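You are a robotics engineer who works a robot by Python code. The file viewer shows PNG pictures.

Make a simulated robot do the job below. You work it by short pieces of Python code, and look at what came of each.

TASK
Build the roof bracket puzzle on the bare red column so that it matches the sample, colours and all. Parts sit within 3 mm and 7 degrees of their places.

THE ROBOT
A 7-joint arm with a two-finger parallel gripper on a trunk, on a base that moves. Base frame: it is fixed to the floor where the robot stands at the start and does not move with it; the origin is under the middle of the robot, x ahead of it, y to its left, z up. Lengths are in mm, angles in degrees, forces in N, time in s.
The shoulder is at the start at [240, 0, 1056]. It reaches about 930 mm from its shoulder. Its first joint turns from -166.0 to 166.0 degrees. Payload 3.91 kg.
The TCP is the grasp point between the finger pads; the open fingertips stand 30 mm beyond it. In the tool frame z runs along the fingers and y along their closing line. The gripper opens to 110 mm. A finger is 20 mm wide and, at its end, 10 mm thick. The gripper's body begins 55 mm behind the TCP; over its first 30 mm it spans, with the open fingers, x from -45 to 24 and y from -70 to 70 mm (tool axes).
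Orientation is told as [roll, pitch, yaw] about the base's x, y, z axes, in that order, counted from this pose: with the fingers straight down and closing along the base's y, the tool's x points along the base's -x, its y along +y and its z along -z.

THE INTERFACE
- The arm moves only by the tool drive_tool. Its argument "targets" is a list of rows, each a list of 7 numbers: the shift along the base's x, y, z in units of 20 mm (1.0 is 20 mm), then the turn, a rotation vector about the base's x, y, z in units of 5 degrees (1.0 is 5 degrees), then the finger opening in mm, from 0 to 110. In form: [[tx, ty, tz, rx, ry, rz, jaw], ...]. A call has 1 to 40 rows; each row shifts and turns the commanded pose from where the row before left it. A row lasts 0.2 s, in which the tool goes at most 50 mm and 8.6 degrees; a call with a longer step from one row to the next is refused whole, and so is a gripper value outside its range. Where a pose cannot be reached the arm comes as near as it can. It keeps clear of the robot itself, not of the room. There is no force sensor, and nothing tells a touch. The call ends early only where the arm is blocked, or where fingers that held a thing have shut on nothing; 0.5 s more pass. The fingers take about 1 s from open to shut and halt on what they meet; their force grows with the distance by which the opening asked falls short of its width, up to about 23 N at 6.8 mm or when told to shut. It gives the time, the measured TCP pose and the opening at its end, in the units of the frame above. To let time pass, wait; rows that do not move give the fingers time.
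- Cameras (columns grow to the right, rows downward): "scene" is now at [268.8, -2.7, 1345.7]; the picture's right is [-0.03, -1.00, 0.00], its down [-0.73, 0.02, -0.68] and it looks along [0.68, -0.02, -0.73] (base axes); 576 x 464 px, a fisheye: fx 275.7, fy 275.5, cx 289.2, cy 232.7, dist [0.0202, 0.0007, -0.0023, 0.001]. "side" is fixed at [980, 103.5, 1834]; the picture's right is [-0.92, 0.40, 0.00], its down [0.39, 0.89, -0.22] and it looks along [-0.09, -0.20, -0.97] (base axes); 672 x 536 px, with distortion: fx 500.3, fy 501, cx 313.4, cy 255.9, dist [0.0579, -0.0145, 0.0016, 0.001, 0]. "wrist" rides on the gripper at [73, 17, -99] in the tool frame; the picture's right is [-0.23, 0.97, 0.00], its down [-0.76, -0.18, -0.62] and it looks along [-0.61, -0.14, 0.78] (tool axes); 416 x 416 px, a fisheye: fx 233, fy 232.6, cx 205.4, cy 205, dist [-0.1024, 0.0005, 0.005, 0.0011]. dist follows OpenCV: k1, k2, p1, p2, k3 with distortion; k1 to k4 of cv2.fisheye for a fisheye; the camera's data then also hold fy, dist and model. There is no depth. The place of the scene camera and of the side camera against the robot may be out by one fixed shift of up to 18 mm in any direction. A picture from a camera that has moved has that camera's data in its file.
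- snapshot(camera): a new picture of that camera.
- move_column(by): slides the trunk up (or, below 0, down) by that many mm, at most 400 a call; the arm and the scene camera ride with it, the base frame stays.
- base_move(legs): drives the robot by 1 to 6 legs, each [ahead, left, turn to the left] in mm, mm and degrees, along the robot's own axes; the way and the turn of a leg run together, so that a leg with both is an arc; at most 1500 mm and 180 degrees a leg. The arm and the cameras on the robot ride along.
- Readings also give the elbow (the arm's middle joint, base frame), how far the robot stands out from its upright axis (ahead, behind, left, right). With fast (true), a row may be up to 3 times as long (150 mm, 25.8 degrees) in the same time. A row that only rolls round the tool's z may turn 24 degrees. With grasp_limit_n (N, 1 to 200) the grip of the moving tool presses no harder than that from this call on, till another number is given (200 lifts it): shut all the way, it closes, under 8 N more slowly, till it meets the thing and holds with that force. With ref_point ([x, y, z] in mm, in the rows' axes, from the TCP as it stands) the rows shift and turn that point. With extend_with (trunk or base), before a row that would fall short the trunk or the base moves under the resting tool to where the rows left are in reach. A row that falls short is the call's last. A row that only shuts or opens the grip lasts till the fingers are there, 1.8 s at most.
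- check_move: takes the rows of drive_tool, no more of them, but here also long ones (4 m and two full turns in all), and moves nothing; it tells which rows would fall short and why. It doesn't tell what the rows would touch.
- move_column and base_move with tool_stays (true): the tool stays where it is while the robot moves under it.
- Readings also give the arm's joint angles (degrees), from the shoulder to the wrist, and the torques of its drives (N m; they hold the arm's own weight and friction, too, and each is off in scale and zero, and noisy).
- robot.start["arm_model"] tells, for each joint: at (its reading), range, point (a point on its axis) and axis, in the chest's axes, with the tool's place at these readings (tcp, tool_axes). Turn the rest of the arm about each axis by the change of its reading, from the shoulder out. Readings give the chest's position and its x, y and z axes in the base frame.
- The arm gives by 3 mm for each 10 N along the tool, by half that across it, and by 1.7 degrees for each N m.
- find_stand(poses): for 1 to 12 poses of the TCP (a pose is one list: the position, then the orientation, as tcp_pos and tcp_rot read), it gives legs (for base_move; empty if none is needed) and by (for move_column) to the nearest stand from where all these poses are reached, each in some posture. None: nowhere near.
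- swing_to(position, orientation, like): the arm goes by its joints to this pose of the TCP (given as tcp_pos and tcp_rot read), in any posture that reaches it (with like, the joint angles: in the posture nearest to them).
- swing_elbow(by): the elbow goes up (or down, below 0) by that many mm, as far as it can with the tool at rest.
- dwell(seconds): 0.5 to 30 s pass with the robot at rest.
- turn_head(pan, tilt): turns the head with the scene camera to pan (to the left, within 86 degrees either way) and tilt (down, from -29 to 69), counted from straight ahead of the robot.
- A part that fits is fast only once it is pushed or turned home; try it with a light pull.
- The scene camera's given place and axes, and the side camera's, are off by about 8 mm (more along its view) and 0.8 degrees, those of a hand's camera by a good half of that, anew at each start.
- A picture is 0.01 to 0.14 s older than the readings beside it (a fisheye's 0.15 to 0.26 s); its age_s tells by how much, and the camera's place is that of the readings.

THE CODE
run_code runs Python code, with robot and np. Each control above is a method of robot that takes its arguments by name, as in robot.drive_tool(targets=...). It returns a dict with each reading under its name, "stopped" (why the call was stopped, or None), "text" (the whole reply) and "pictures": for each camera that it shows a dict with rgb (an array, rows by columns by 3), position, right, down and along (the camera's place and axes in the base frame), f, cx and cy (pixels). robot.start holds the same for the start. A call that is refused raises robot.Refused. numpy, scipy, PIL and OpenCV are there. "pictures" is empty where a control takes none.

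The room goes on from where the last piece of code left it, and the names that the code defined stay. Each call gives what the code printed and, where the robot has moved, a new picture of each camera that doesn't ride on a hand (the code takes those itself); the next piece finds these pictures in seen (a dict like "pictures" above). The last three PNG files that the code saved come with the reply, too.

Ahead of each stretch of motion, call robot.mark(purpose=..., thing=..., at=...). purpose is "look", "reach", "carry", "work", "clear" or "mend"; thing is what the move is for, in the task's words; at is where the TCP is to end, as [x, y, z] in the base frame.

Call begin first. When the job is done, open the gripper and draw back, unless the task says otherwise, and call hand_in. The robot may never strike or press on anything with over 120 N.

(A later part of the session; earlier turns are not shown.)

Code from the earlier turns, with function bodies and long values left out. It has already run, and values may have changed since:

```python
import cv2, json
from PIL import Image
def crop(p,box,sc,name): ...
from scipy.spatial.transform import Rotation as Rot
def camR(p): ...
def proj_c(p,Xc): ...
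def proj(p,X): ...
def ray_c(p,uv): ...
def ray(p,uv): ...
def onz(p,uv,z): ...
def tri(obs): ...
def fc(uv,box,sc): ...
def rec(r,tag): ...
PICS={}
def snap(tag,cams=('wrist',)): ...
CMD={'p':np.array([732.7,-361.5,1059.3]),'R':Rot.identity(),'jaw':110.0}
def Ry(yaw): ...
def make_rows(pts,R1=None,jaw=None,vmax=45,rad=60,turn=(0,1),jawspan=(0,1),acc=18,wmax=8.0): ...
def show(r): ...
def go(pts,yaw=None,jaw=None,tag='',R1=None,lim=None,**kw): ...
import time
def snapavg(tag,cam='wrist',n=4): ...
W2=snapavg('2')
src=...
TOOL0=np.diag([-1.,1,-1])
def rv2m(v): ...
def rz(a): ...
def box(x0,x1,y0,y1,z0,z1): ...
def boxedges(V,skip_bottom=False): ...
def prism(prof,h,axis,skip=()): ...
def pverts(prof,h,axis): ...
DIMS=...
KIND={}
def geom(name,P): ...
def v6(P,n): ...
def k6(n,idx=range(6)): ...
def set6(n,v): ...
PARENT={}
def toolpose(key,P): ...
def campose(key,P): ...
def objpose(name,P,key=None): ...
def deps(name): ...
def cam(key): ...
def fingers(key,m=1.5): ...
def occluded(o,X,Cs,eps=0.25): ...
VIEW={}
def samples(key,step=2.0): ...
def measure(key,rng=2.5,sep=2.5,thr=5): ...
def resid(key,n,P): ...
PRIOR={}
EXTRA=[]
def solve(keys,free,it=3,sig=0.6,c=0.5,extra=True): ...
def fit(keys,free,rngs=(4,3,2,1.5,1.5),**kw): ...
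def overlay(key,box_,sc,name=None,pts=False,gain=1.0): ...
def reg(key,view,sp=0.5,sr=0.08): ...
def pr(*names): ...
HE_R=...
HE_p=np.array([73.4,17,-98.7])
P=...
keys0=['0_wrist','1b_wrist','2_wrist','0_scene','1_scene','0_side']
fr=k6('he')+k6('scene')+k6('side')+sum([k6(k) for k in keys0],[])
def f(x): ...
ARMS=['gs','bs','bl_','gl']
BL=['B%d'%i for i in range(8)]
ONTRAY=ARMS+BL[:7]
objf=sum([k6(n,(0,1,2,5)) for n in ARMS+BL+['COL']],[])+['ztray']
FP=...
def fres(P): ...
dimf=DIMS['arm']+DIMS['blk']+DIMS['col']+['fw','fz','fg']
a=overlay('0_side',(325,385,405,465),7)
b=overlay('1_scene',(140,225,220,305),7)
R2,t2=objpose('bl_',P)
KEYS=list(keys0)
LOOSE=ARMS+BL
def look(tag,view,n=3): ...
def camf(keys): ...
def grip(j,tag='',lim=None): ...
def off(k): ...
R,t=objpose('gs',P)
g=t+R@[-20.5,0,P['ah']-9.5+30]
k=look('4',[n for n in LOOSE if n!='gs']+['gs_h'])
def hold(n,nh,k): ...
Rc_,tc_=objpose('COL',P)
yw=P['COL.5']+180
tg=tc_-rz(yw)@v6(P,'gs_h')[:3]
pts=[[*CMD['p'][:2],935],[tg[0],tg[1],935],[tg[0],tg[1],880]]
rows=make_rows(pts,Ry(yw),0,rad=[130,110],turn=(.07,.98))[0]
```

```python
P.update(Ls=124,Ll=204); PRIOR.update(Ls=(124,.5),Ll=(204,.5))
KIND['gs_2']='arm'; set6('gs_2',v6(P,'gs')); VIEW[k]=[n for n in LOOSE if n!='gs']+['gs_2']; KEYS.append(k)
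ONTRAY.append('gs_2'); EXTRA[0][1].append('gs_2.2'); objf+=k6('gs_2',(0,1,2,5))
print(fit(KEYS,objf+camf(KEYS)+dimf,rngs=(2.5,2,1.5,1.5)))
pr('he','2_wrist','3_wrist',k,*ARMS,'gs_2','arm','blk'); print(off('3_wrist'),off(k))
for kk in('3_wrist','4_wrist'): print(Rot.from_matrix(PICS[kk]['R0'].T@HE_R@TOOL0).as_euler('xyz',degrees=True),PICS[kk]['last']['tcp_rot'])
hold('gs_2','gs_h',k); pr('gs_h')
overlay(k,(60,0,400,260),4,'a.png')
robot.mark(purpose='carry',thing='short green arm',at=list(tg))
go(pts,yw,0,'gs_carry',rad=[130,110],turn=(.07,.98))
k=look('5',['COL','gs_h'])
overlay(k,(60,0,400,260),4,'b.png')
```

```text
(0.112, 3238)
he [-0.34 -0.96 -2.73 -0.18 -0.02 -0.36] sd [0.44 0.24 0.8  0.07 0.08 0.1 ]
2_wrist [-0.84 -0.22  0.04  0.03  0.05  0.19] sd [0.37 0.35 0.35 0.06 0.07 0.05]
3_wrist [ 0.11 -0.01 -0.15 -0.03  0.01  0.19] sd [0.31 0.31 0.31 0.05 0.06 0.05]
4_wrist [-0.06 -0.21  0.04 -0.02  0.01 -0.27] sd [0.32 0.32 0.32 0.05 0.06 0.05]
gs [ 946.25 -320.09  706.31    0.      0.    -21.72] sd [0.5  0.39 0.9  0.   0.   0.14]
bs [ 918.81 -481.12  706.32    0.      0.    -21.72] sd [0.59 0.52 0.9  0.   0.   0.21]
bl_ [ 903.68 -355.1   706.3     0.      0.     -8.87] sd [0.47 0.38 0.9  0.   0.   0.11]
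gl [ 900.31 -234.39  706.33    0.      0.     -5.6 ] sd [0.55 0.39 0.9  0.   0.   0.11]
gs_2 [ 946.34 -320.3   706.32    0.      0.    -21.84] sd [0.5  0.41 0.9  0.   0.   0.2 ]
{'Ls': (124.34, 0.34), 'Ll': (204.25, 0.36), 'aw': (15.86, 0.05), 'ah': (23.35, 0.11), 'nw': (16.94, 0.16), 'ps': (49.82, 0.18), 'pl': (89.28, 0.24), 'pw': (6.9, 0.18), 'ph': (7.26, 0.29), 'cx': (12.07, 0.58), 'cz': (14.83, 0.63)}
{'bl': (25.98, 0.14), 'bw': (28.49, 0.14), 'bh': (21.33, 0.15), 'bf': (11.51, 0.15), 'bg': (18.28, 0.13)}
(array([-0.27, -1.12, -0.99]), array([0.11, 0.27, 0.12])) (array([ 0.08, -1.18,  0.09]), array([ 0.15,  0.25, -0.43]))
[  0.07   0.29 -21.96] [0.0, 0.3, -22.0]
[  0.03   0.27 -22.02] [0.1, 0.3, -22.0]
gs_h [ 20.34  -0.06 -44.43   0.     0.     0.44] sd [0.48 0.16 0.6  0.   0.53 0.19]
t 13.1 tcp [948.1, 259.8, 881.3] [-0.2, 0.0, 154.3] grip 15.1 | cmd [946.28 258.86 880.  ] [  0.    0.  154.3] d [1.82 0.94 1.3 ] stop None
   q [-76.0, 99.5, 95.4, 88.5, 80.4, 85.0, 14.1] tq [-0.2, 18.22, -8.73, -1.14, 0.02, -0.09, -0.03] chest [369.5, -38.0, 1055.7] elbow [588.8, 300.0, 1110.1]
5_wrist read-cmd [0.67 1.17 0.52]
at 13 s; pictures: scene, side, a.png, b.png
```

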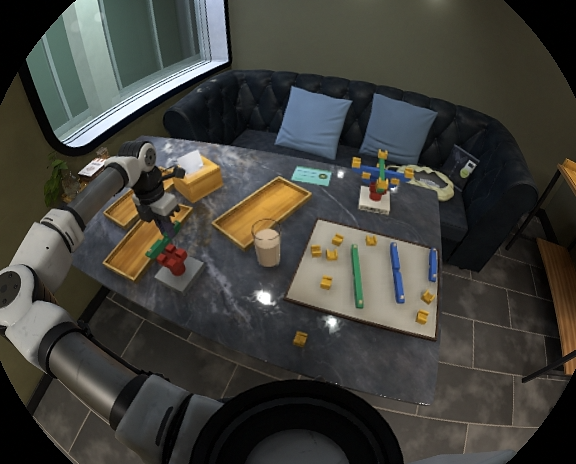

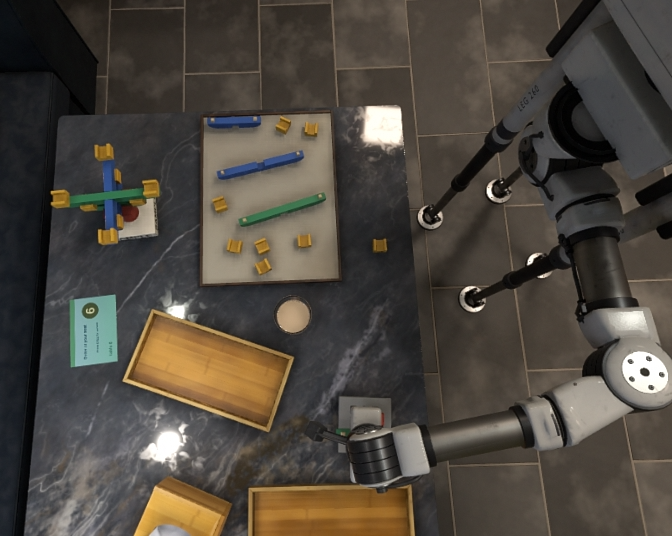

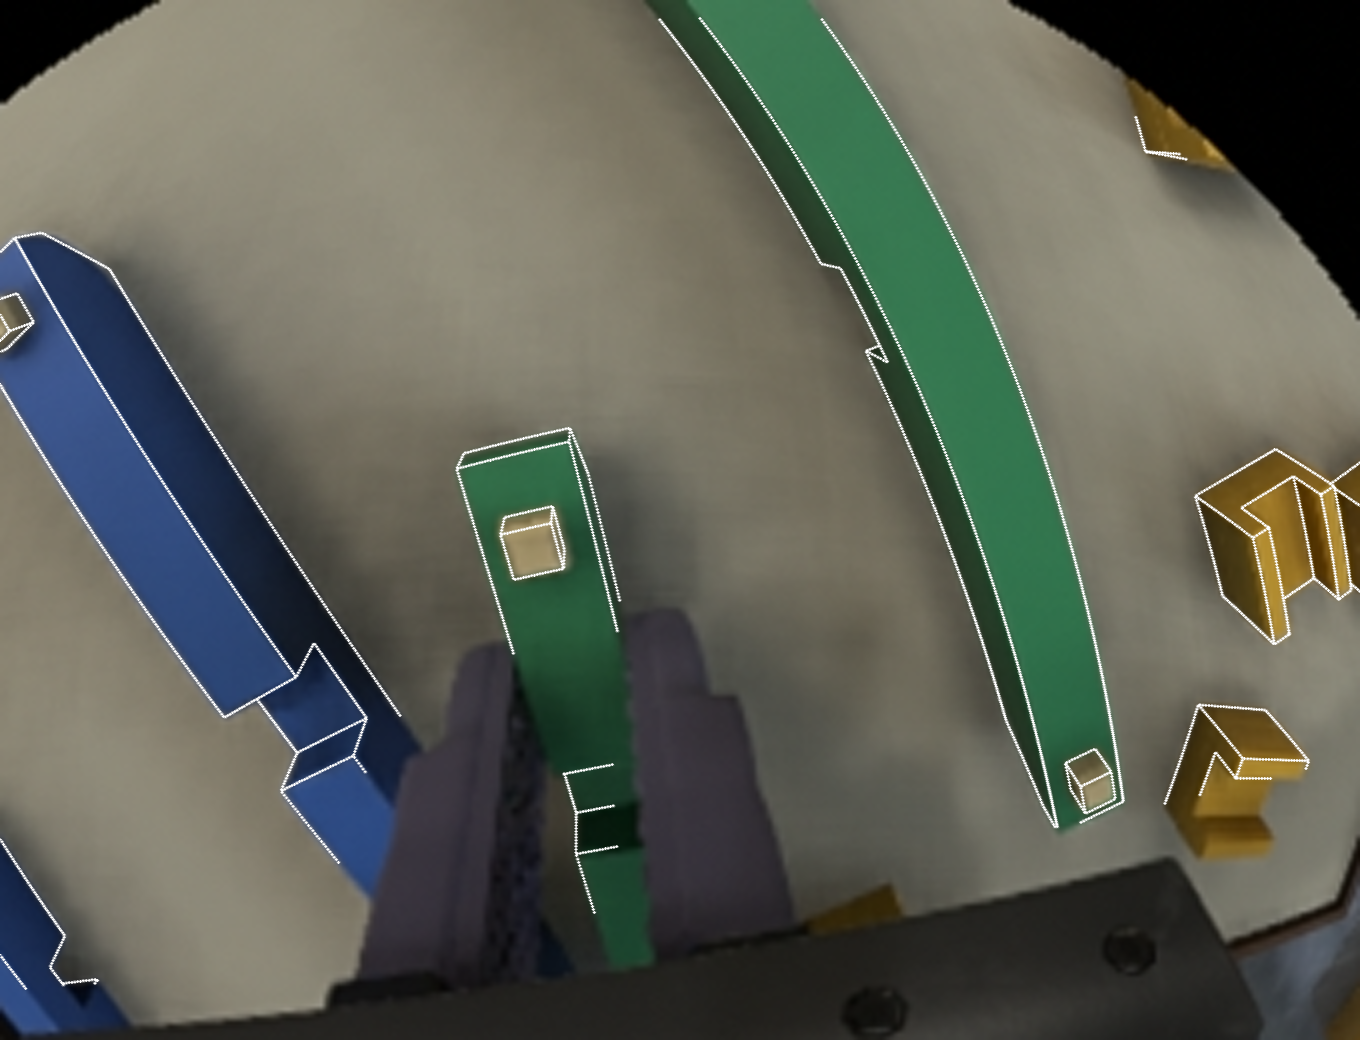

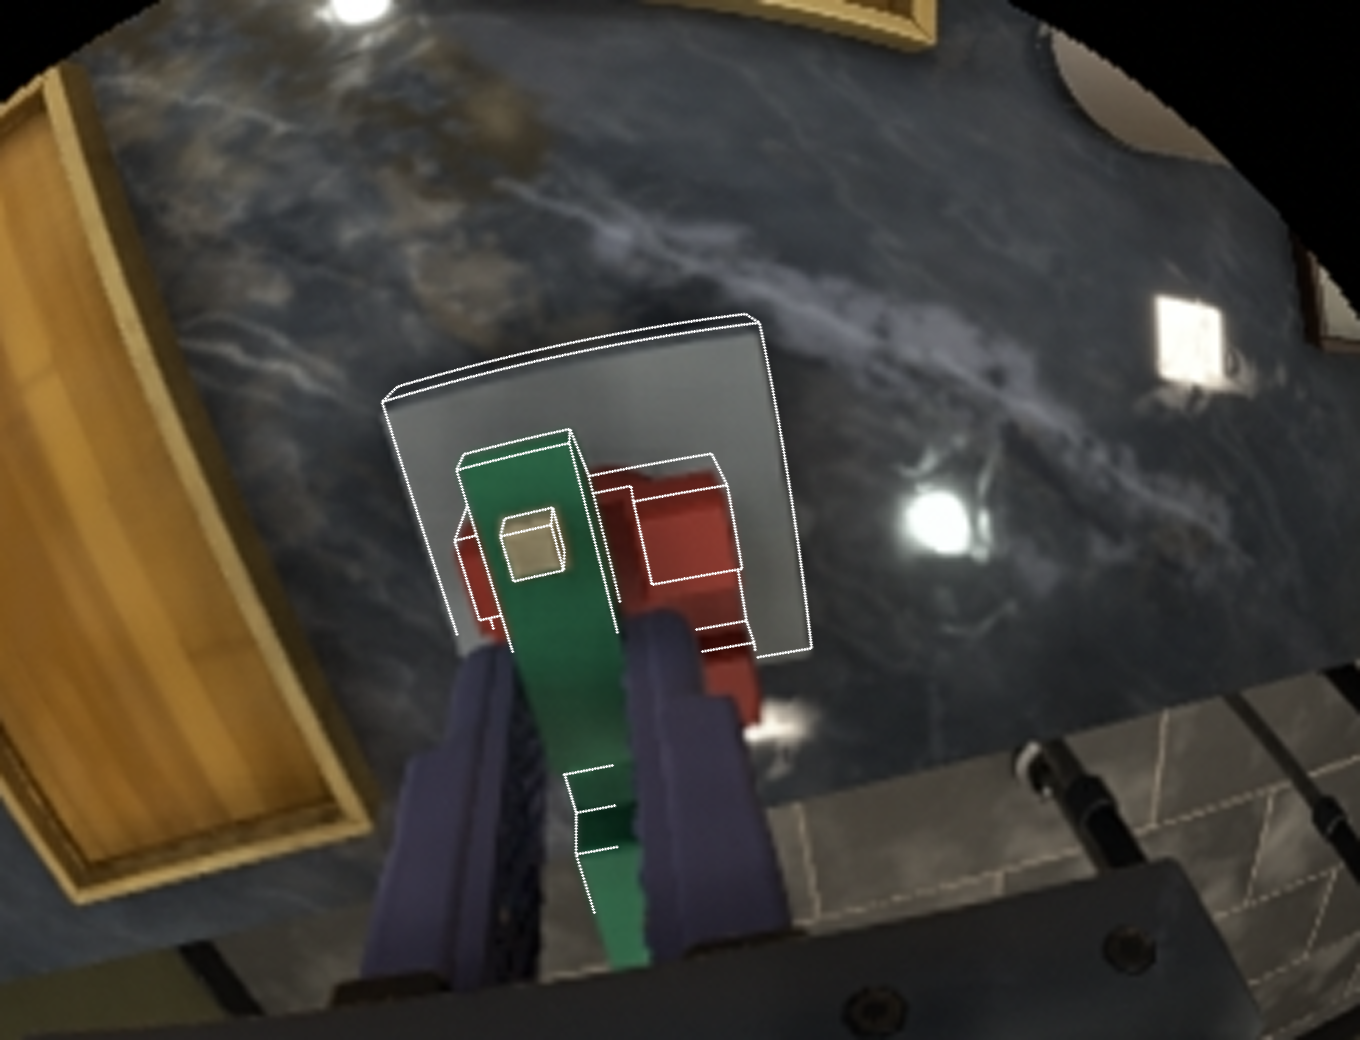

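```python
def lookc(tag,c,view,n=3):
    snapavg(tag,c,n); kk=tag+'_'+c; reg(kk,view,*((1,.08) if c=='scene' else (.01,.001))); PICS[kk]['wt']=.4 if c=='scene' else 1; return kk
LOOSE.remove('gs')
ks=lookc('5','scene',LOOSE+['COL','gs_h'])
P['ch']=8;PRIOR['ch']=(8,4)
for kk in KEYS+[k]:
    if 'wrist' in kk: PRIOR[kk+'.5']=(0,.3); PRIOR[kk+'.3']=(0,.12); PRIOR[kk+'.4']=(0,.12)
_reg=reg
def reg(key,view,sp=.7,sr=.12):
    _reg(key,view,sp,sr)
    if 'wrist' in key: PRIOR[key+'.5']=(0,.3)
KEYS+=[k,ks]
def heldprior(n,sx=.4):
    for i,sg in enumerate([sx,.2,.4,.1,.5,.3]): PRIOR[n+'.%d'%i]=(P[n+'.%d'%i] if i in(0,2) else 0,sg)
heldprior('gs_h')
P['COL.0']-=1.5;P['COL.1']+=.5
objf+=k6('gs_h')
print(fit(KEYS,objf+camf(KEYS)+dimf,rngs=(3,2.5,2,1.5,1.5)))
pr('he','scene','side',k,ks,'gs_h','COL','col','arm','B7'); print(off(k),P['ztray'])
overlay(k,(140,65,280,225),7,'a.png',pts=True); crop(PICS[k],(140,65,280,225),7,'b.png')
a=overlay(ks,(135,205,215,300),7);b=crop(PICS[ks],(135,205,215,300),7,'c.png');Image.fromarray(np.hstack([a,b])).save('c.png')
```

```text
Traceback (most recent call last):
  File "code15", line 19, in <module>
    print(fit(KEYS,objf+camf(KEYS)+dimf,rngs=(3,2.5,2,1.5,1.5)))
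          ~~~^^^^^^^^^^^^^^^^^^^^^^^^^^^^^^^^^^^^^^^^^^^^^^^^^^
KeyError: 'Rt'
at 13 s; pictures: none, as the robot has not moved
```

```python
def toolpose(key,P):
    key=key.rsplit('_',1)[0]+'_wrist'
    p=PICS[key]; d=v6(P,key); return rv2m(d[3:])@p['Rt'],p['pt']+d[:3]
s2=src[src.index('def solve('):src.index('SD={}')].replace("k6(key)+k6('he'","k6(key)+(k6(key.rsplit('_',1)[0]+'_wrist') if PARENT.get(n)=='tool' else [])+k6('he'")
exec(s2)
print(fit(KEYS,objf+camf(KEYS)+dimf,rngs=(3,2.5,2,1.5,1.5)))
pr('he','scene','side',k,ks,'gs_h','COL','col','arm','B7'); print(off(k),P['ztray'])
overlay(k,(140,65,280,225),7,'a.png',pts=True); crop(PICS[k],(140,65,280,225),7,'b.png')
a=overlay(ks,(135,205,215,300),7);b=crop(PICS[ks],(135,205,215,300),7,'c.png');Image.fromarray(np.hstack([a,b])).save('c.png')
```

```text
(0.114, 3764)
he [ 0.05 -1.07 -3.31 -0.24 -0.03 -0.38] sd [0.34 0.25 0.51 0.07 0.08 0.1 ]
scene [-2.78  3.99 -0.87 -0.05  0.45 -0.09] sd [2.7  2.5  2.08 0.14 0.24 0.13]
side [-4.01  9.43 -9.2   0.69 -0.16 -0.08] sd [3.65 2.91 1.62 0.15 0.19 0.08]
5_wrist [ 0.2  -0.26 -0.02 -0.13  0.08  0.06] sd [0.48 0.47 0.47 0.1  0.1  0.22]
5_scene [ 0.24  0.1  -0.2   0.01 -0.01  0.01] sd [0.83 0.85 0.81 0.06 0.07 0.07]
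gs_h [ 20.3   -0.01 -44.4    0.01  -0.24   0.28] sd [0.27 0.13 0.35 0.1  0.33 0.16]
COL [924.83 267.14 782.67   0.     0.   -25.38] sd [0.61 0.57 1.07 0.   0.   0.22]
{'cw': (59.47, 0.3), 'cg': (18.37, 0.35), 'ce': (13.49, 0.83), 'ch': (10.85, 0.98), 'plw': (109.32, 0.34), 'plz': (59.03, 0.72), 'plh': (24.08, 0.8)}
{'Ls': (124.58, 0.32), 'Ll': (204.41, 0.32), 'aw': (15.88, 0.04), 'ah': (23.37, 0.11), 'nw': (16.9, 0.15), 'ps': (49.89, 0.17), 'pl': (89.5, 0.21), 'pw': (7.46, 0.16), 'ph': (6.21, 0.31), 'cx': (11.51, 0.54), 'cz': (15.58, 0.56)}
B7 [728.14 -69.69 699.66   0.     0.    68.46] sd [1.09 0.85 1.62 0.   0.   5.61]
(array([0.87, 0.9 , 0.51]), array([0.03, 0.  , 0.03])) 706.6708264977019
at 13 s; pictures: a.png, b.png, c.png
```

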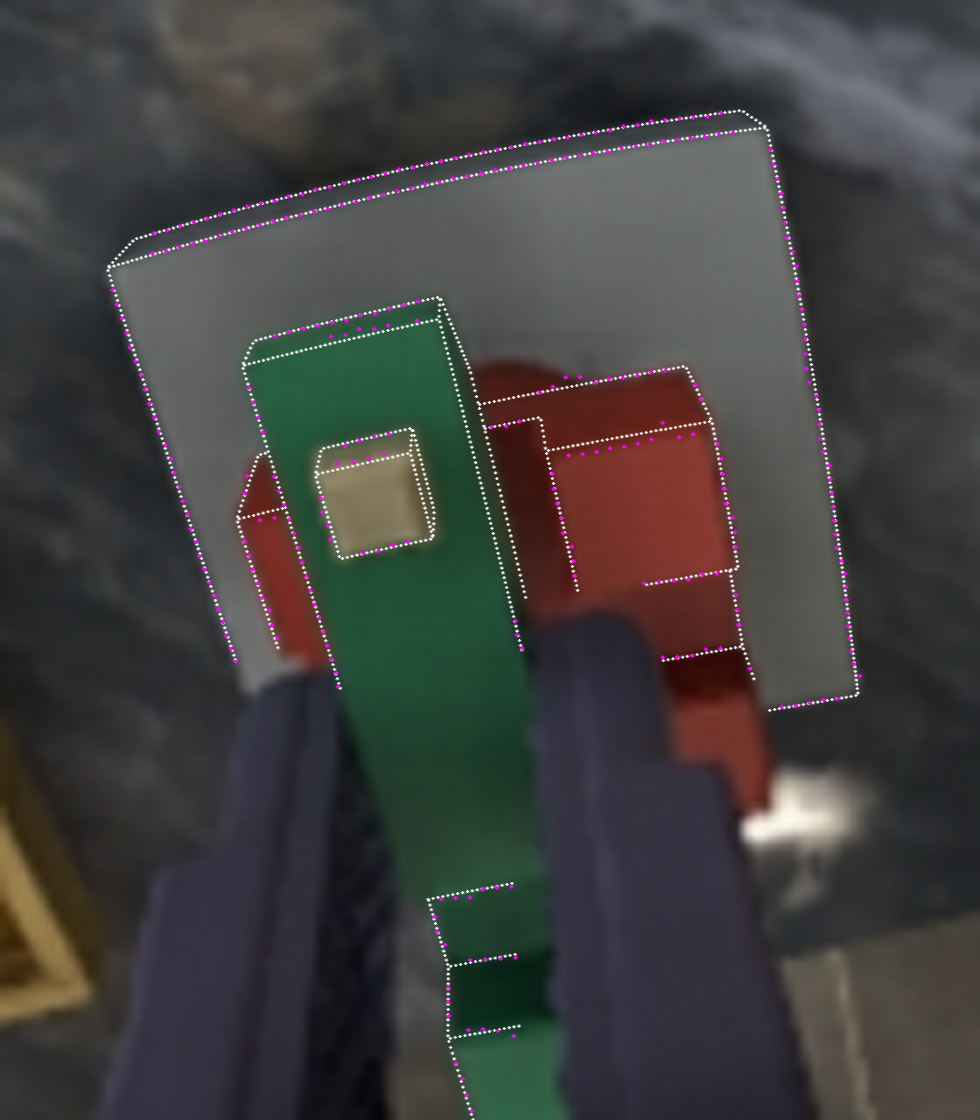

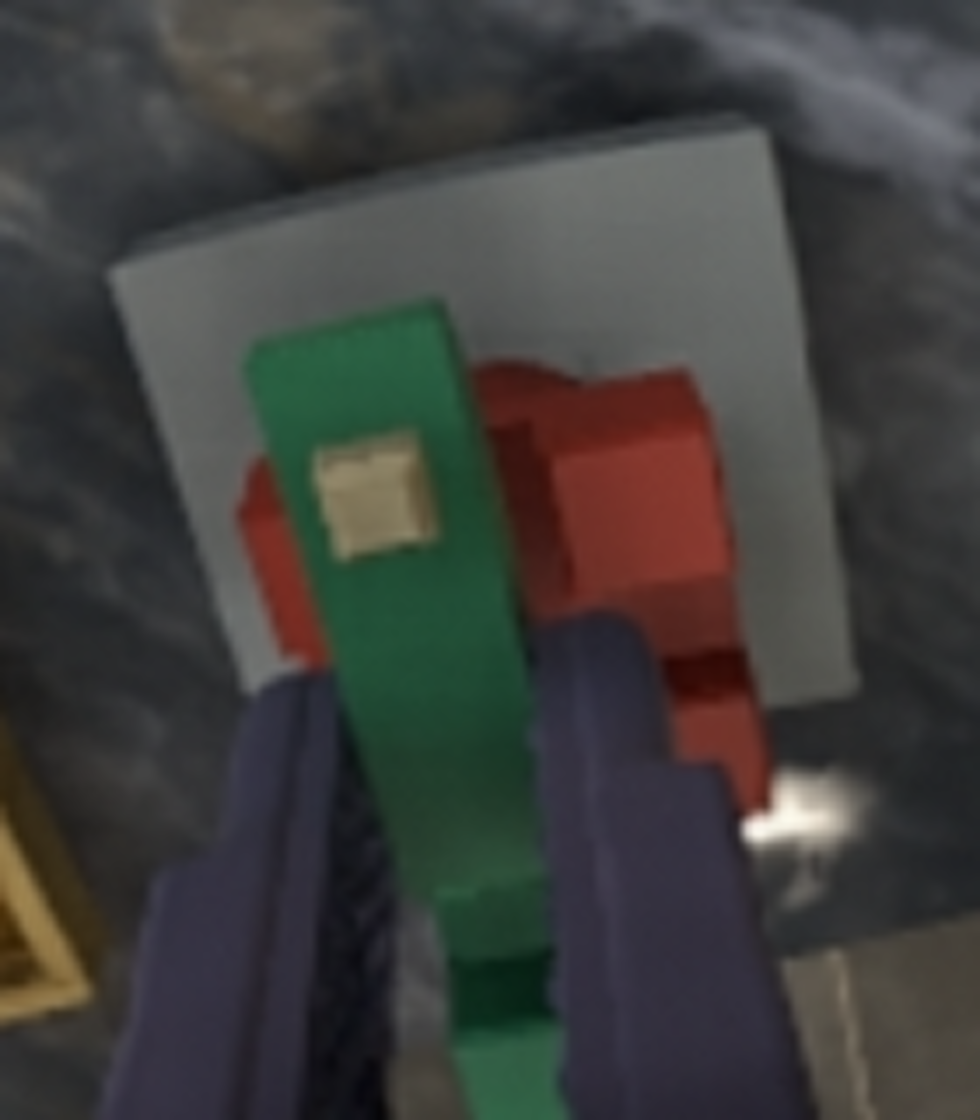

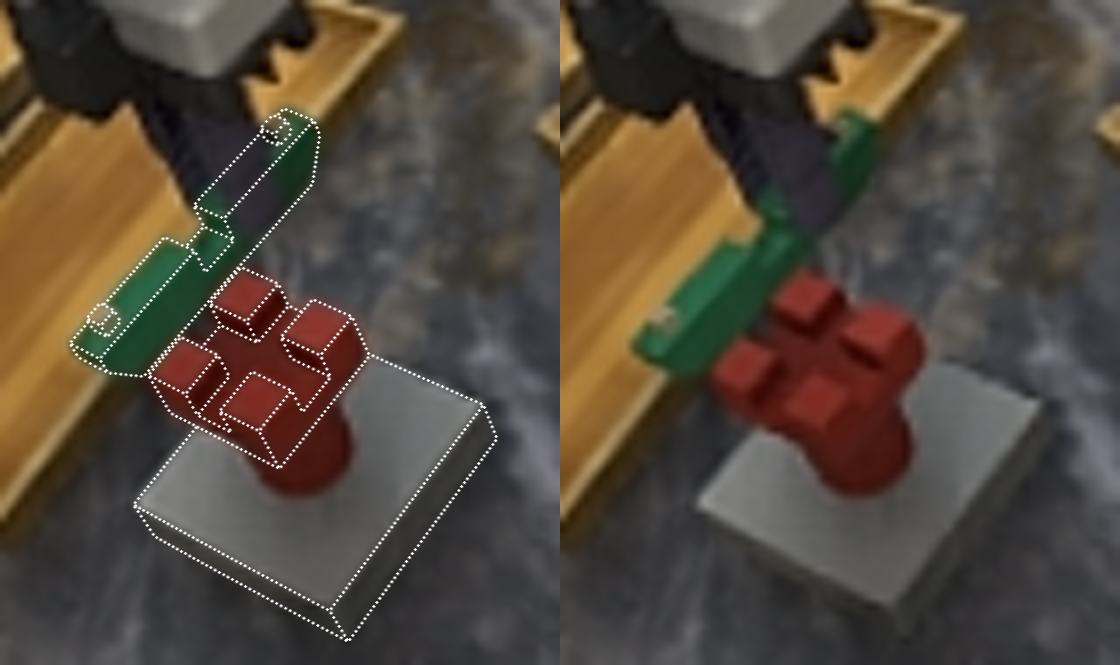

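```python
Rt,pt=toolpose(k,P); cq=cam(k)
for u in[(722,765),(672,765),(160,875),(228,850)]:
    r_=Rt.T@ray(cq,fc(u,(140,65),7))[0]; o_=Rt.T@(cq['position']-pt); print(o_+r_*(9.7-o_[0])/r_[0])
def target_for(nh,Rg,tg,k):
    "commanded pose that brings held part nh to world pose Rg,tg, given the hand's error seen in picture k"
    v=v6(P,nh); Rh=rz(v[5])@rv2m([v[3],v[4],0]); Rp=Rg@Rh.T; pp=tg-Rp@v[:3]
    dp,dr=off(k); return pp-dp,Rot.from_rotvec(-dr,degrees=True)*Rot.from_matrix(Rp)
def relpose(n,ref,k=None):
    R,t=objpose(n,P,k); R0,t0=objpose(ref,P,k) if isinstance(ref,str) else ref
    return np.r_[R0.T@(t-t0),Rot.from_matrix(R0.T@R).as_euler('xyz',degrees=True)]
Rc_,tc_=objpose('COL',P)
p1,R1=target_for('gs_h',Rc_@rz(180),tc_+[0,0,18],k)
go([p1],R1=R1,tag='gs_hover')
k=look('6',['COL','gs_h'])
overlay(k,(120,55,320,245),6,'a.png')
```

```text
[ 9.7  21.76  0.32]
[ 9.7  18.12  1.55]
[  9.7  -21.78   0.03]
[  9.7  -16.38   1.6 ]
t 14.0 tcp [943.3, 258.5, 845.2] [-0.1, 0.0, 154.2] grip 15.1 | cmd [942.08 257.51 844.65] [  0.02   0.25 154.31] d [1.22 0.99 0.55] stop None
   q [-76.3, 97.1, 97.9, 89.8, 82.8, 82.2, 13.3] tq [-0.23, 17.87, -7.89, -0.83, 0.01, -0.09, -0.04] chest [369.4, -38.0, 1055.7] elbow [585.7, 301.9, 1092.7]
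6_wrist read-cmd [0.07 0.59 0.72]
at 14 s; pictures: scene, side, a.png
```

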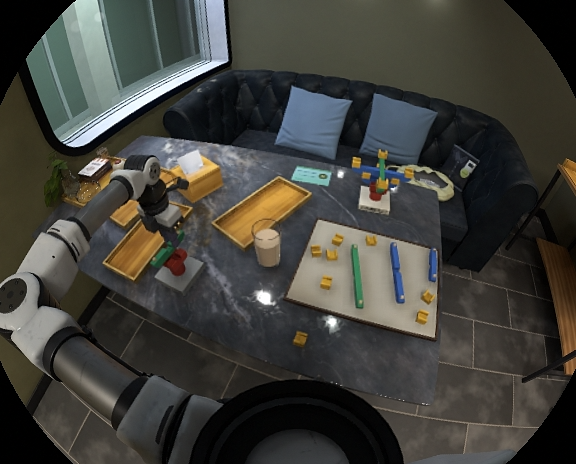

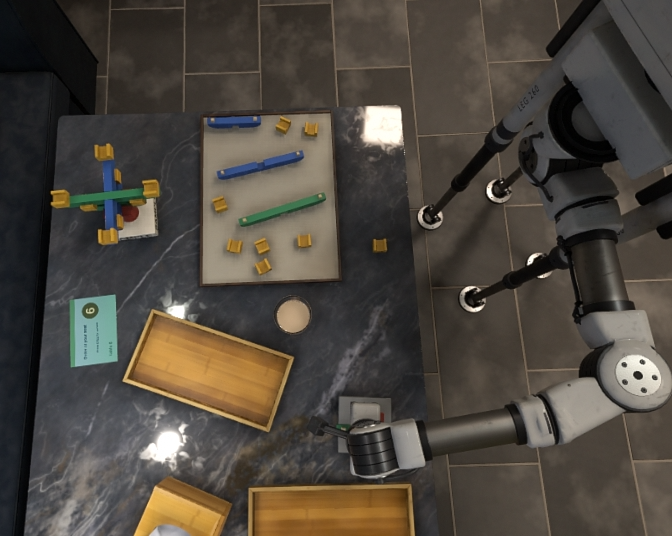

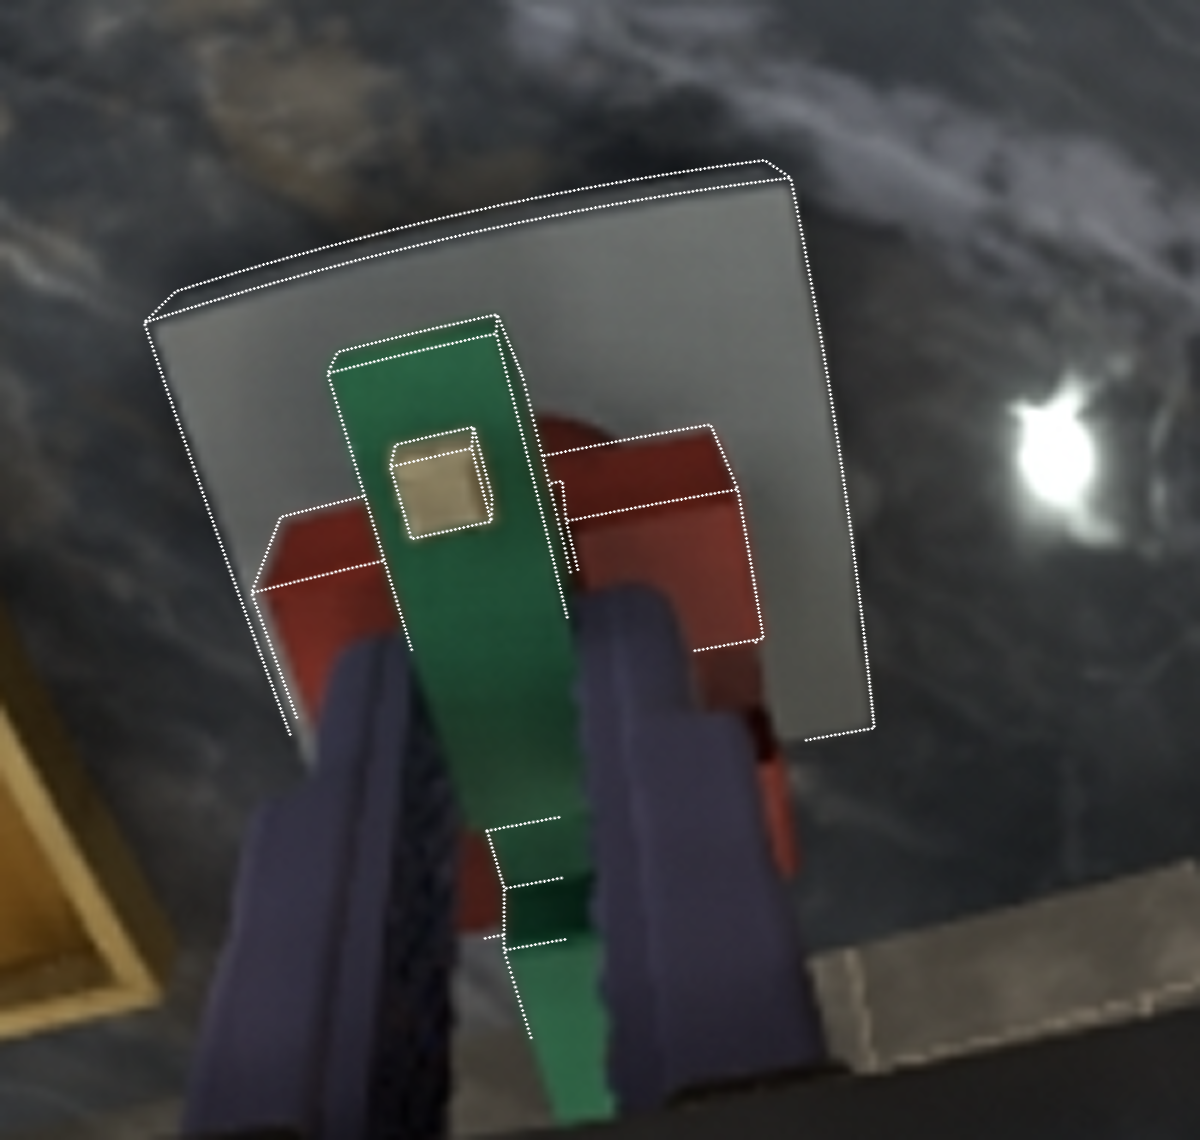

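```python
def fingers(key,m=1.0):
    p=PICS[key]; wk=key.rsplit('_',1)[0]+'_wrist'
    if wk not in PICS or 'Rt' not in PICS[wk]: return []
    Rt,pt=toolpose(key,P); g=PICS[wk]['grip']/2; C=[box(-47,25,-73,73,-90,-53.5)]
    if p['cam']!='wrist': m=3; C=[box(-52,30,-76,76,-130,-50),box(-50,50,-50,50,-260,-120),box(50,105,-10,45,-135,-80)]
    for sg in(-1,1):
        C.append(box(-10-m,10+m,sg*(g-m),sg*(g+10+m),-60,30+m)); C.append(box(-10-m,10+m,sg*(g-m),sg*(g+14.3+m),-60,1.5+m))
    return [c@Rt.T+pt for c in C]
GAM=[1.0]
s2=src[src.index('def measure('):src.index('def resid(')]
s2=s2.replace("if 'ycc' not in p:","if p.get('gam')!=GAM[0]:\n        p['gam']=GAM[0]; p['Ys']=cv2.GaussianBlur(im.mean(2),(0,0),1.5); im=100*(im/100)**GAM[0]")
s2=s2.replace("st=g[ar,j]*(sc.max(1)>0)","st=g[ar,j]*(sc.max(1)>0)/(GAM[0]*(np.maximum(map_coordinates(p['Ys'],[s_['uv'][:,1],s_['uv'][:,0]],order=1),10)/100)**(GAM[0]-1))")
exec(s2)
ks=lookc('6','scene',['COL','gs_h']); KEYS+=[k,ks]
for gm in(1.0,2.2):
    GAM[0]=gm; t0=time.time()
    print('gamma',gm,fit(KEYS,objf+camf(KEYS)+dimf,rngs=(2.5,2,1.5,1.5)),time.time()-t0)
    pr('he',k,'gs_h','COL','col','arm','blk'); print(off(k),P['ztray'],'rel',relpose('gs_h','COL',k))
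overlay(k,(120,55,320,245),6,'a.png',pts=True)
```

```text
gamma 1.0 (0.117, 4252) 10.252341747283936
he [ 0.18 -1.07 -3.36 -0.24 -0.05 -0.41] sd [0.33 0.24 0.47 0.06 0.08 0.09]
6_wrist [ 1.04 -0.24  1.42 -0.04  0.03  0.01] sd [0.44 0.42 0.46 0.09 0.1  0.19]
gs_h [ 20.32  -0.02 -44.39   0.01  -0.2    0.31] sd [0.26 0.12 0.35 0.1  0.29 0.13]
COL [924.17 267.41 781.69   0.     0.   -25.37] sd [0.51 0.48 0.98 0.   0.   0.19]
{'cw': (59.51, 0.24), 'cg': (18.62, 0.28), 'ce': (13.85, 0.69), 'ch': (10.53, 0.75), 'plw': (109.29, 0.31), 'plz': (59.19, 0.68), 'plh': (23.62, 0.6)}
{'Ls': (124.86, 0.29), 'Ll': (204.45, 0.31), 'aw': (15.88, 0.04), 'ah': (23.36, 0.1), 'nw': (16.84, 0.15), 'ps': (49.77, 0.14), 'pl': (89.72, 0.2), 'pw': (7.86, 0.1), 'ph': (5.14, 0.2), 'cx': (11.57, 0.52), 'cz': (15.76, 0.52)}
{'bl': (26.0, 0.14), 'bw': (28.53, 0.14), 'bh': (21.33, 0.15), 'bf': (11.52, 0.14), 'bg': (18.29, 0.13)}
(array([1.11, 0.35, 2.14]), array([ 0.12,  0.25, -0.09])) 706.8259165673011 rel [  0.94  -0.32  20.71   0.03  -0.22 179.9 ]
gamma 2.2 (0.128, 4370) 10.555212259292603
he [ 0.19 -1.   -3.57 -0.22 -0.05 -0.38] sd [0.32 0.24 0.46 0.06 0.08 0.09]
6_wrist [ 1.1   0.04  1.23 -0.08  0.05  0.01] sd [0.44 0.43 0.46 0.09 0.09 0.19]
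gs_h [ 20.25   0.02 -44.48  -0.01  -0.32   0.38] sd [0.26 0.12 0.35 0.1  0.28 0.13]
COL [924.48 267.49 781.95   0.     0.   -25.44] sd [0.51 0.48 0.98 0.   0.   0.19]
{'cw': (59.09, 0.25), 'cg': (19.2, 0.26), 'ce': (14.72, 0.67), 'ch': (11.23, 0.73), 'plw': (108.58, 0.31), 'plz': (58.97, 0.69), 'plh': (23.55, 0.61)}
{'Ls': (124.96, 0.29), 'Ll': (204.47, 0.31), 'aw': (15.9, 0.04), 'ah': (24.06, 0.11), 'nw': (17.0, 0.14), 'ps': (49.75, 0.14), 'pl': (89.86, 0.21), 'pw': (7.6, 0.1), 'ph': (4.83, 0.21), 'cx': (10.81, 0.57), 'cz': (16.1, 0.5)}
{'bl': (26.07, 0.14), 'bw': (28.2, 0.14), 'bh': (21.93, 0.16), 'bf': (11.93, 0.15), 'bg': (18.43, 0.13)}
(array([1.17, 0.64, 1.95]), array([ 0.08,  0.27, -0.09])) 706.5644001513034 rel [   0.7    -0.31   20.17    0.05   -0.34 -179.96]
at 14 s; pictures: a.png
```

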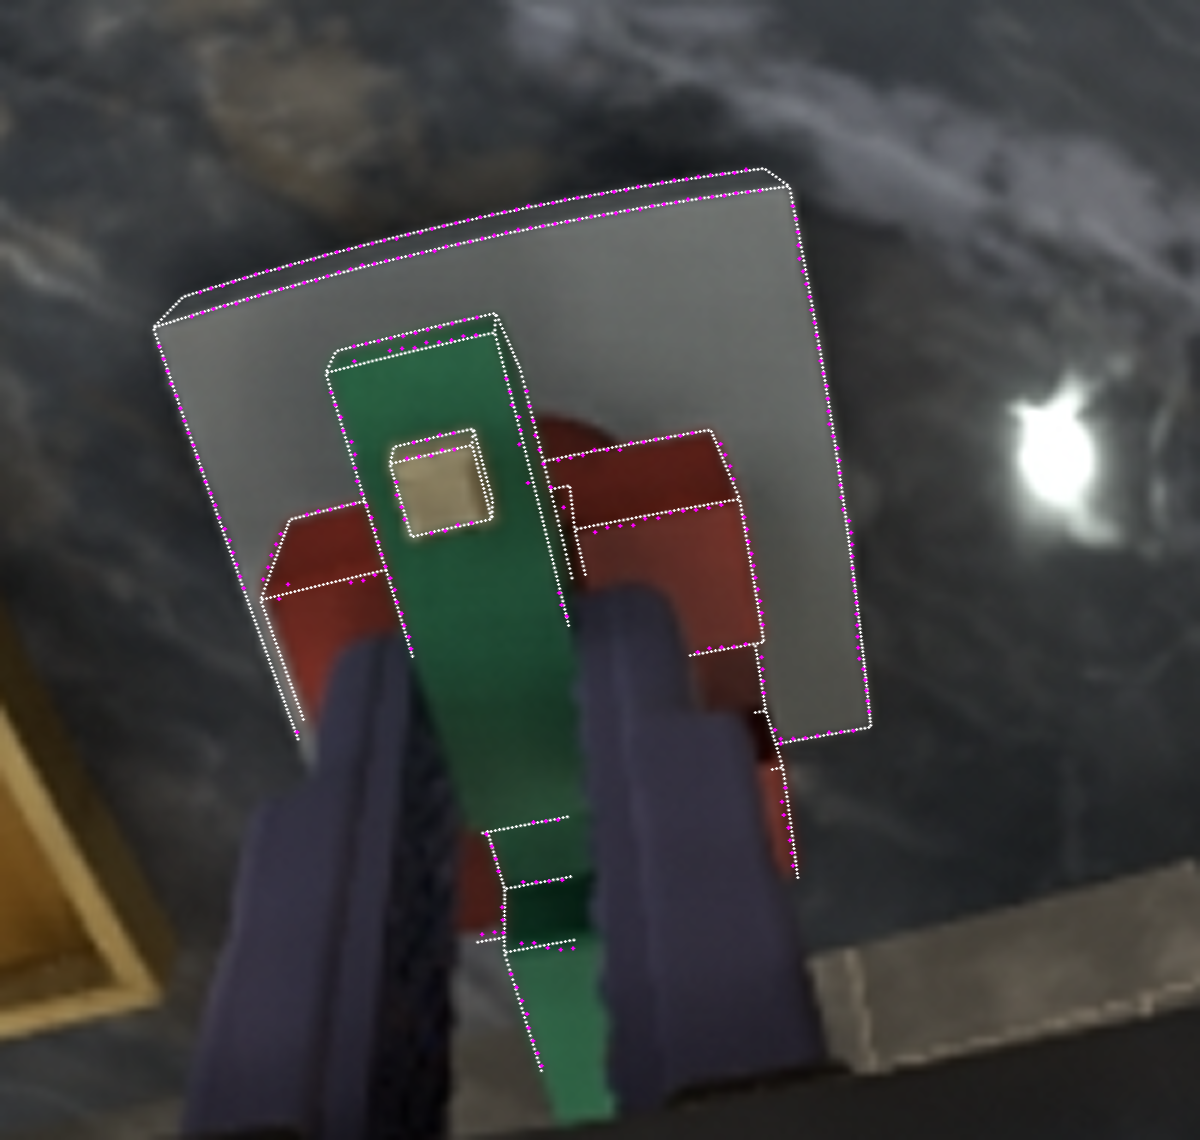

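```python
GAM[0]=1.6
print(fit(KEYS,objf+camf(KEYS)+dimf,rngs=(1.5,1.5))); pr('COL','col'); print(relpose('gs_h','COL',k))
Rc_,tc_=objpose('COL',P)
p1,R1=target_for('gs_h',Rc_@rz(180),tc_+[0,0,0.0],k)
robot.mark(purpose='carry',thing='short green arm',at=list(p1))
go([p1+[0,0,16],p1],tag='gs_seat',vmax=6,rad=2)
k=look('7',['COL','gs_h']); ks=lookc('7','scene',['COL','gs_h'])
def same(k1,k2,box_=(172,112,212,165)):
    x0,y0,x1,y1=box_; a,b=[PICS[q]['rgbf'][y0:y1,x0:x1].mean(2).astype(np.float32) for q in(k1,k2)]
    M=np.eye(2,3,dtype=np.float32); cc,M=cv2.findTransformECC(a,b,M,cv2.MOTION_TRANSLATION,(3,100,1e-5),None,1); return round(cc,3),M[:,2]
print('slip',same('6_wrist',k,(182,123,205,148)))
print(fit([k,ks],k6(k)+k6(ks),rngs=(3,2,1.5),extra=False)); print(off(k),'rel',relpose('gs_h','COL',k))
overlay(k,(120,55,320,245),6,'a.png',pts=True)
a=overlay(ks,(135,205,215,300),7);b=crop(PICS[ks],(135,205,215,300),7,'c.png');Image.fromarray(np.hstack([a,b])).save('c.png')
```

```text
(0.116, 4294)
COL [924.32 267.49 781.78   0.     0.   -25.4 ] sd [0.51 0.48 0.99 0.   0.   0.19]
{'cw': (59.31, 0.25), 'cg': (18.9, 0.27), 'ce': (14.28, 0.69), 'ch': (10.89, 0.75), 'plw': (108.94, 0.31), 'plz': (59.08, 0.69), 'plh': (23.59, 0.61)}
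[  0.85  -0.33  20.48   0.04  -0.29 179.98]
t 15.1 tcp [941.3, 260.2, 828.8] [-0.2, 0.2, 154.3] grip 15.1 | cmd [941.24 258.25 824.27] [  0.02   0.25 154.31] d [0.06 1.95 4.53] stop None
   q [-76.4, 95.8, 99.2, 89.8, 84.2, 80.8, 13.3] tq [0.97, 14.05, -5.15, -1.21, 0.14, -0.31, 0.01] chest [368.8, -38.2, 1056.0] elbow [583.9, 303.7, 1088.7]
7_wrist read-cmd [0.18 1.65 4.22]
slip (0.994, array([0.1 , 0.07], dtype=float32))
(0.146, 428)
(array([-0.03,  1.14,  2.76]), array([ 0.13,  0.18, -0.08])) rel [ -1.52   0.08   0.8   -0.02  -0.22 179.98]
at 15 s; pictures: scene, side, a.png, c.png
```

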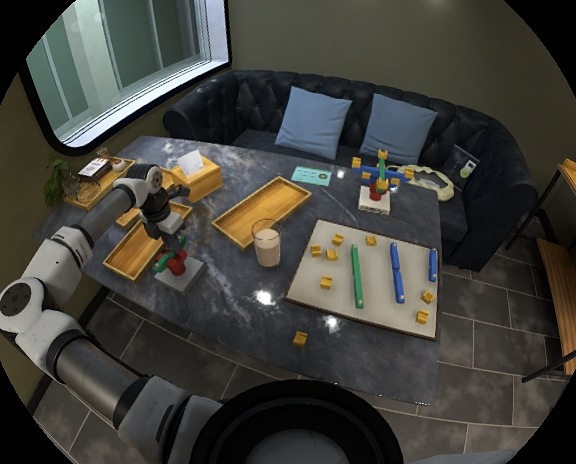

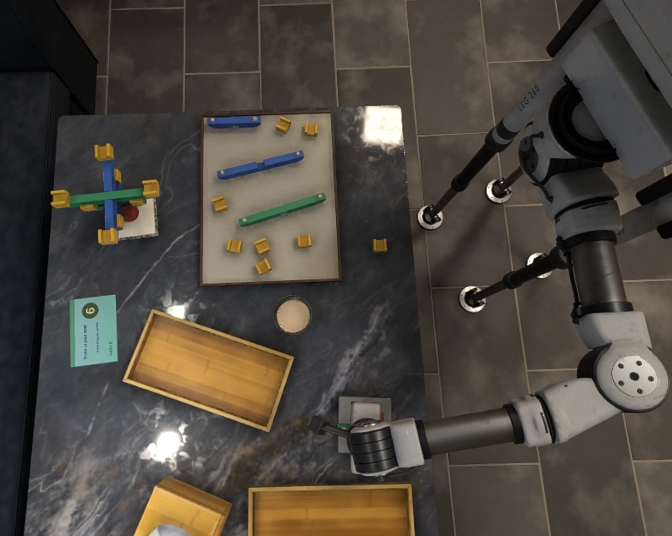

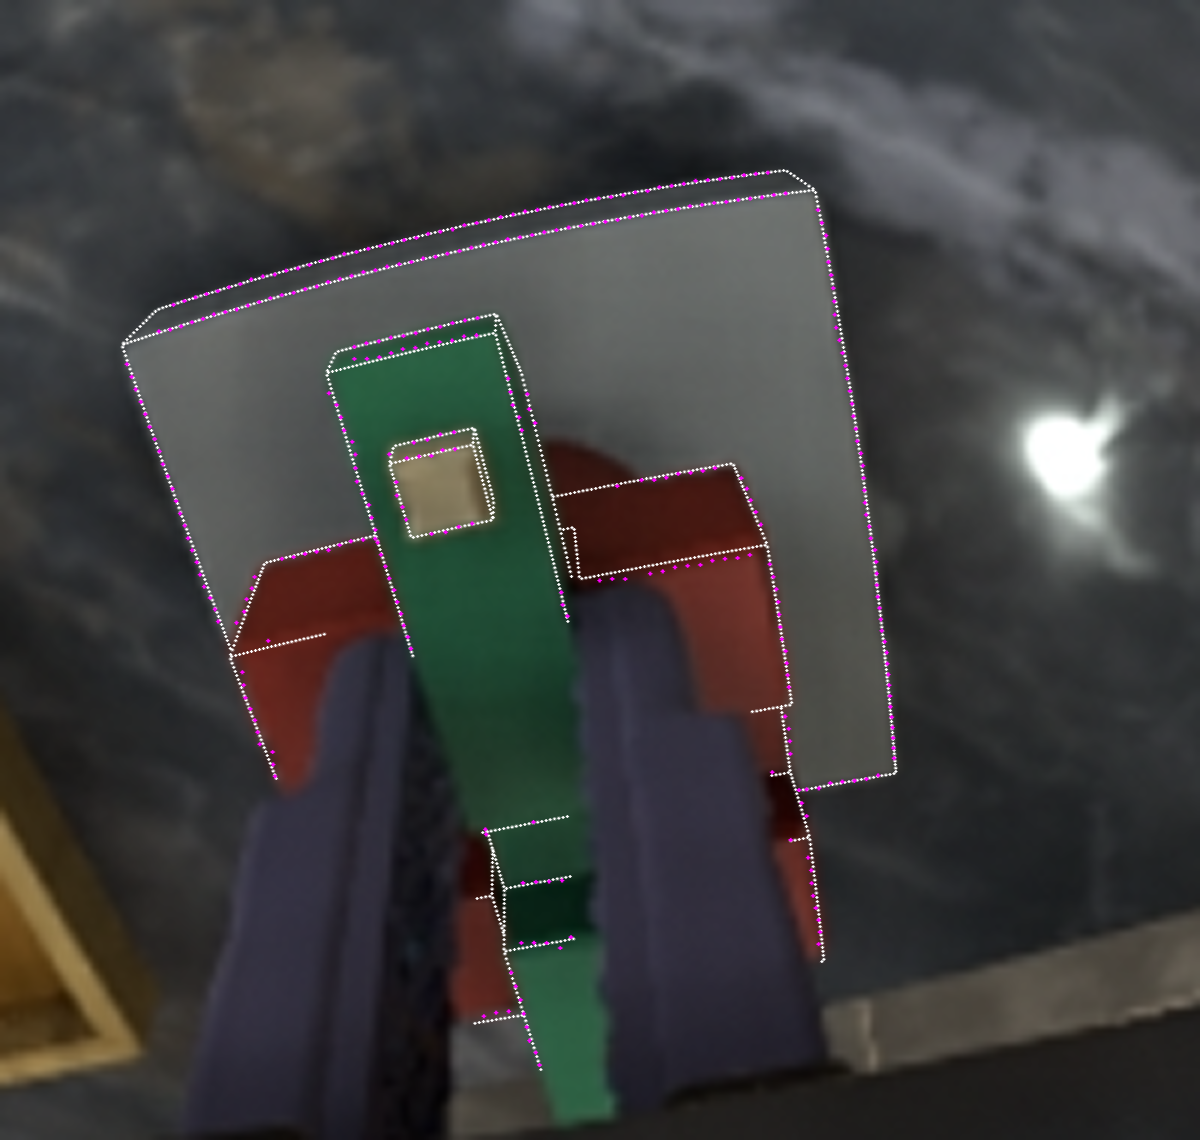

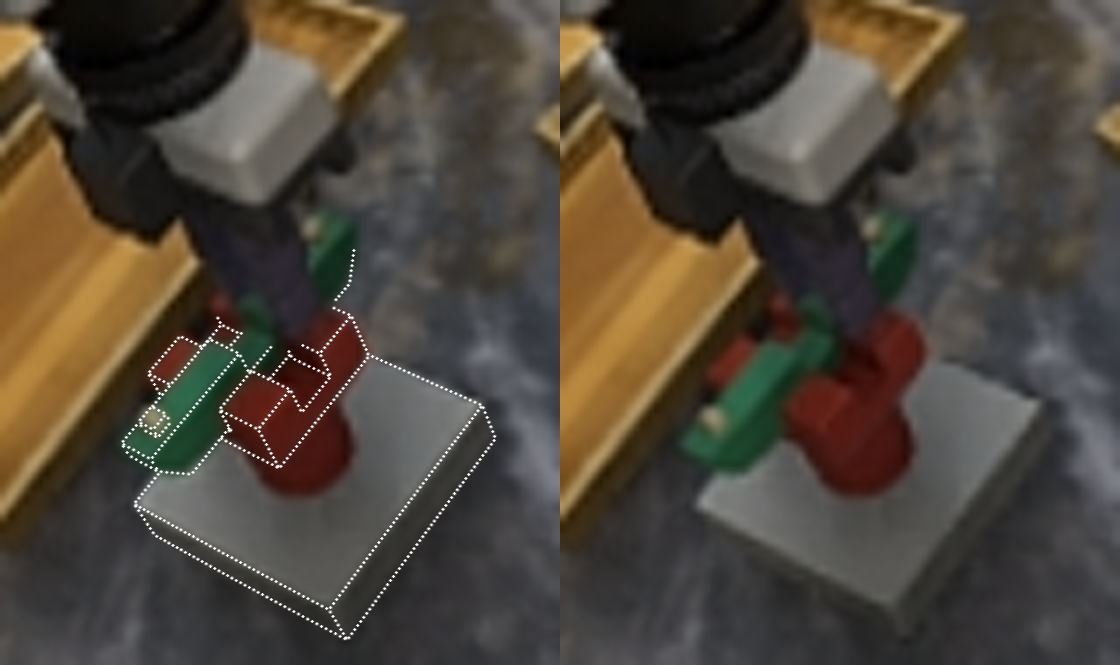

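```python
KEYS+=[k,ks]
print(fit(KEYS,objf+camf(KEYS)+dimf,rngs=(2,1.5,1.5))); pr('he','COL','col','gs_h','5_wrist','6_wrist',k)
for kk in('5_wrist','6_wrist',k): print(off(kk),relpose('gs_h','COL',kk))
overlay(k,(185,175,275,245),11,'a.png',pts=True,gain=1.8); crop(np.clip(PICS[k]['rgb']*1.8,0,255).astype(np.uint8),(185,175,275,245),11,'b.png');
```

```text
(0.117, 4698)
he [ 0.26 -1.1  -3.52 -0.26 -0.07 -0.39] sd [0.32 0.23 0.45 0.06 0.08 0.09]
COL [924.4  267.55 782.23   0.     0.   -25.4 ] sd [0.46 0.42 0.88 0.   0.   0.17]
{'cw': (59.58, 0.21), 'cg': (18.7, 0.26), 'ce': (13.85, 0.59), 'ch': (10.1, 0.62), 'plw': (108.98, 0.28), 'plz': (59.02, 0.59), 'plh': (23.43, 0.49)}
gs_h [ 20.25  -0.   -44.45   0.01  -0.31   0.35] sd [0.26 0.12 0.35 0.1  0.27 0.12]
5_wrist [-0.19 -0.08 -0.34 -0.04  0.11  0.05] sd [0.37 0.36 0.38 0.09 0.09 0.17]
6_wrist [ 1.08 -0.03  1.79 -0.04  0.    0.02] sd [0.39 0.37 0.42 0.09 0.09 0.17]
7_wrist [-0.24 -0.47 -0.96 -0.07  0.1   0.  ] sd [0.38 0.37 0.4  0.08 0.09 0.16]
(array([0.48, 1.09, 0.18]), array([0.12, 0.03, 0.03])) [   3.15    2.9    53.53   -0.09   -0.38 -179.92]
(array([1.15, 0.56, 2.5 ]), array([ 0.13,  0.22, -0.08])) [  0.84  -0.35  20.47   0.    -0.3  179.98]
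(array([-0.06,  1.18,  3.25]), array([ 0.15,  0.11, -0.08])) [ -1.54   0.04   0.82  -0.07  -0.22 179.98]
at 15 s; pictures: a.png, b.png
```

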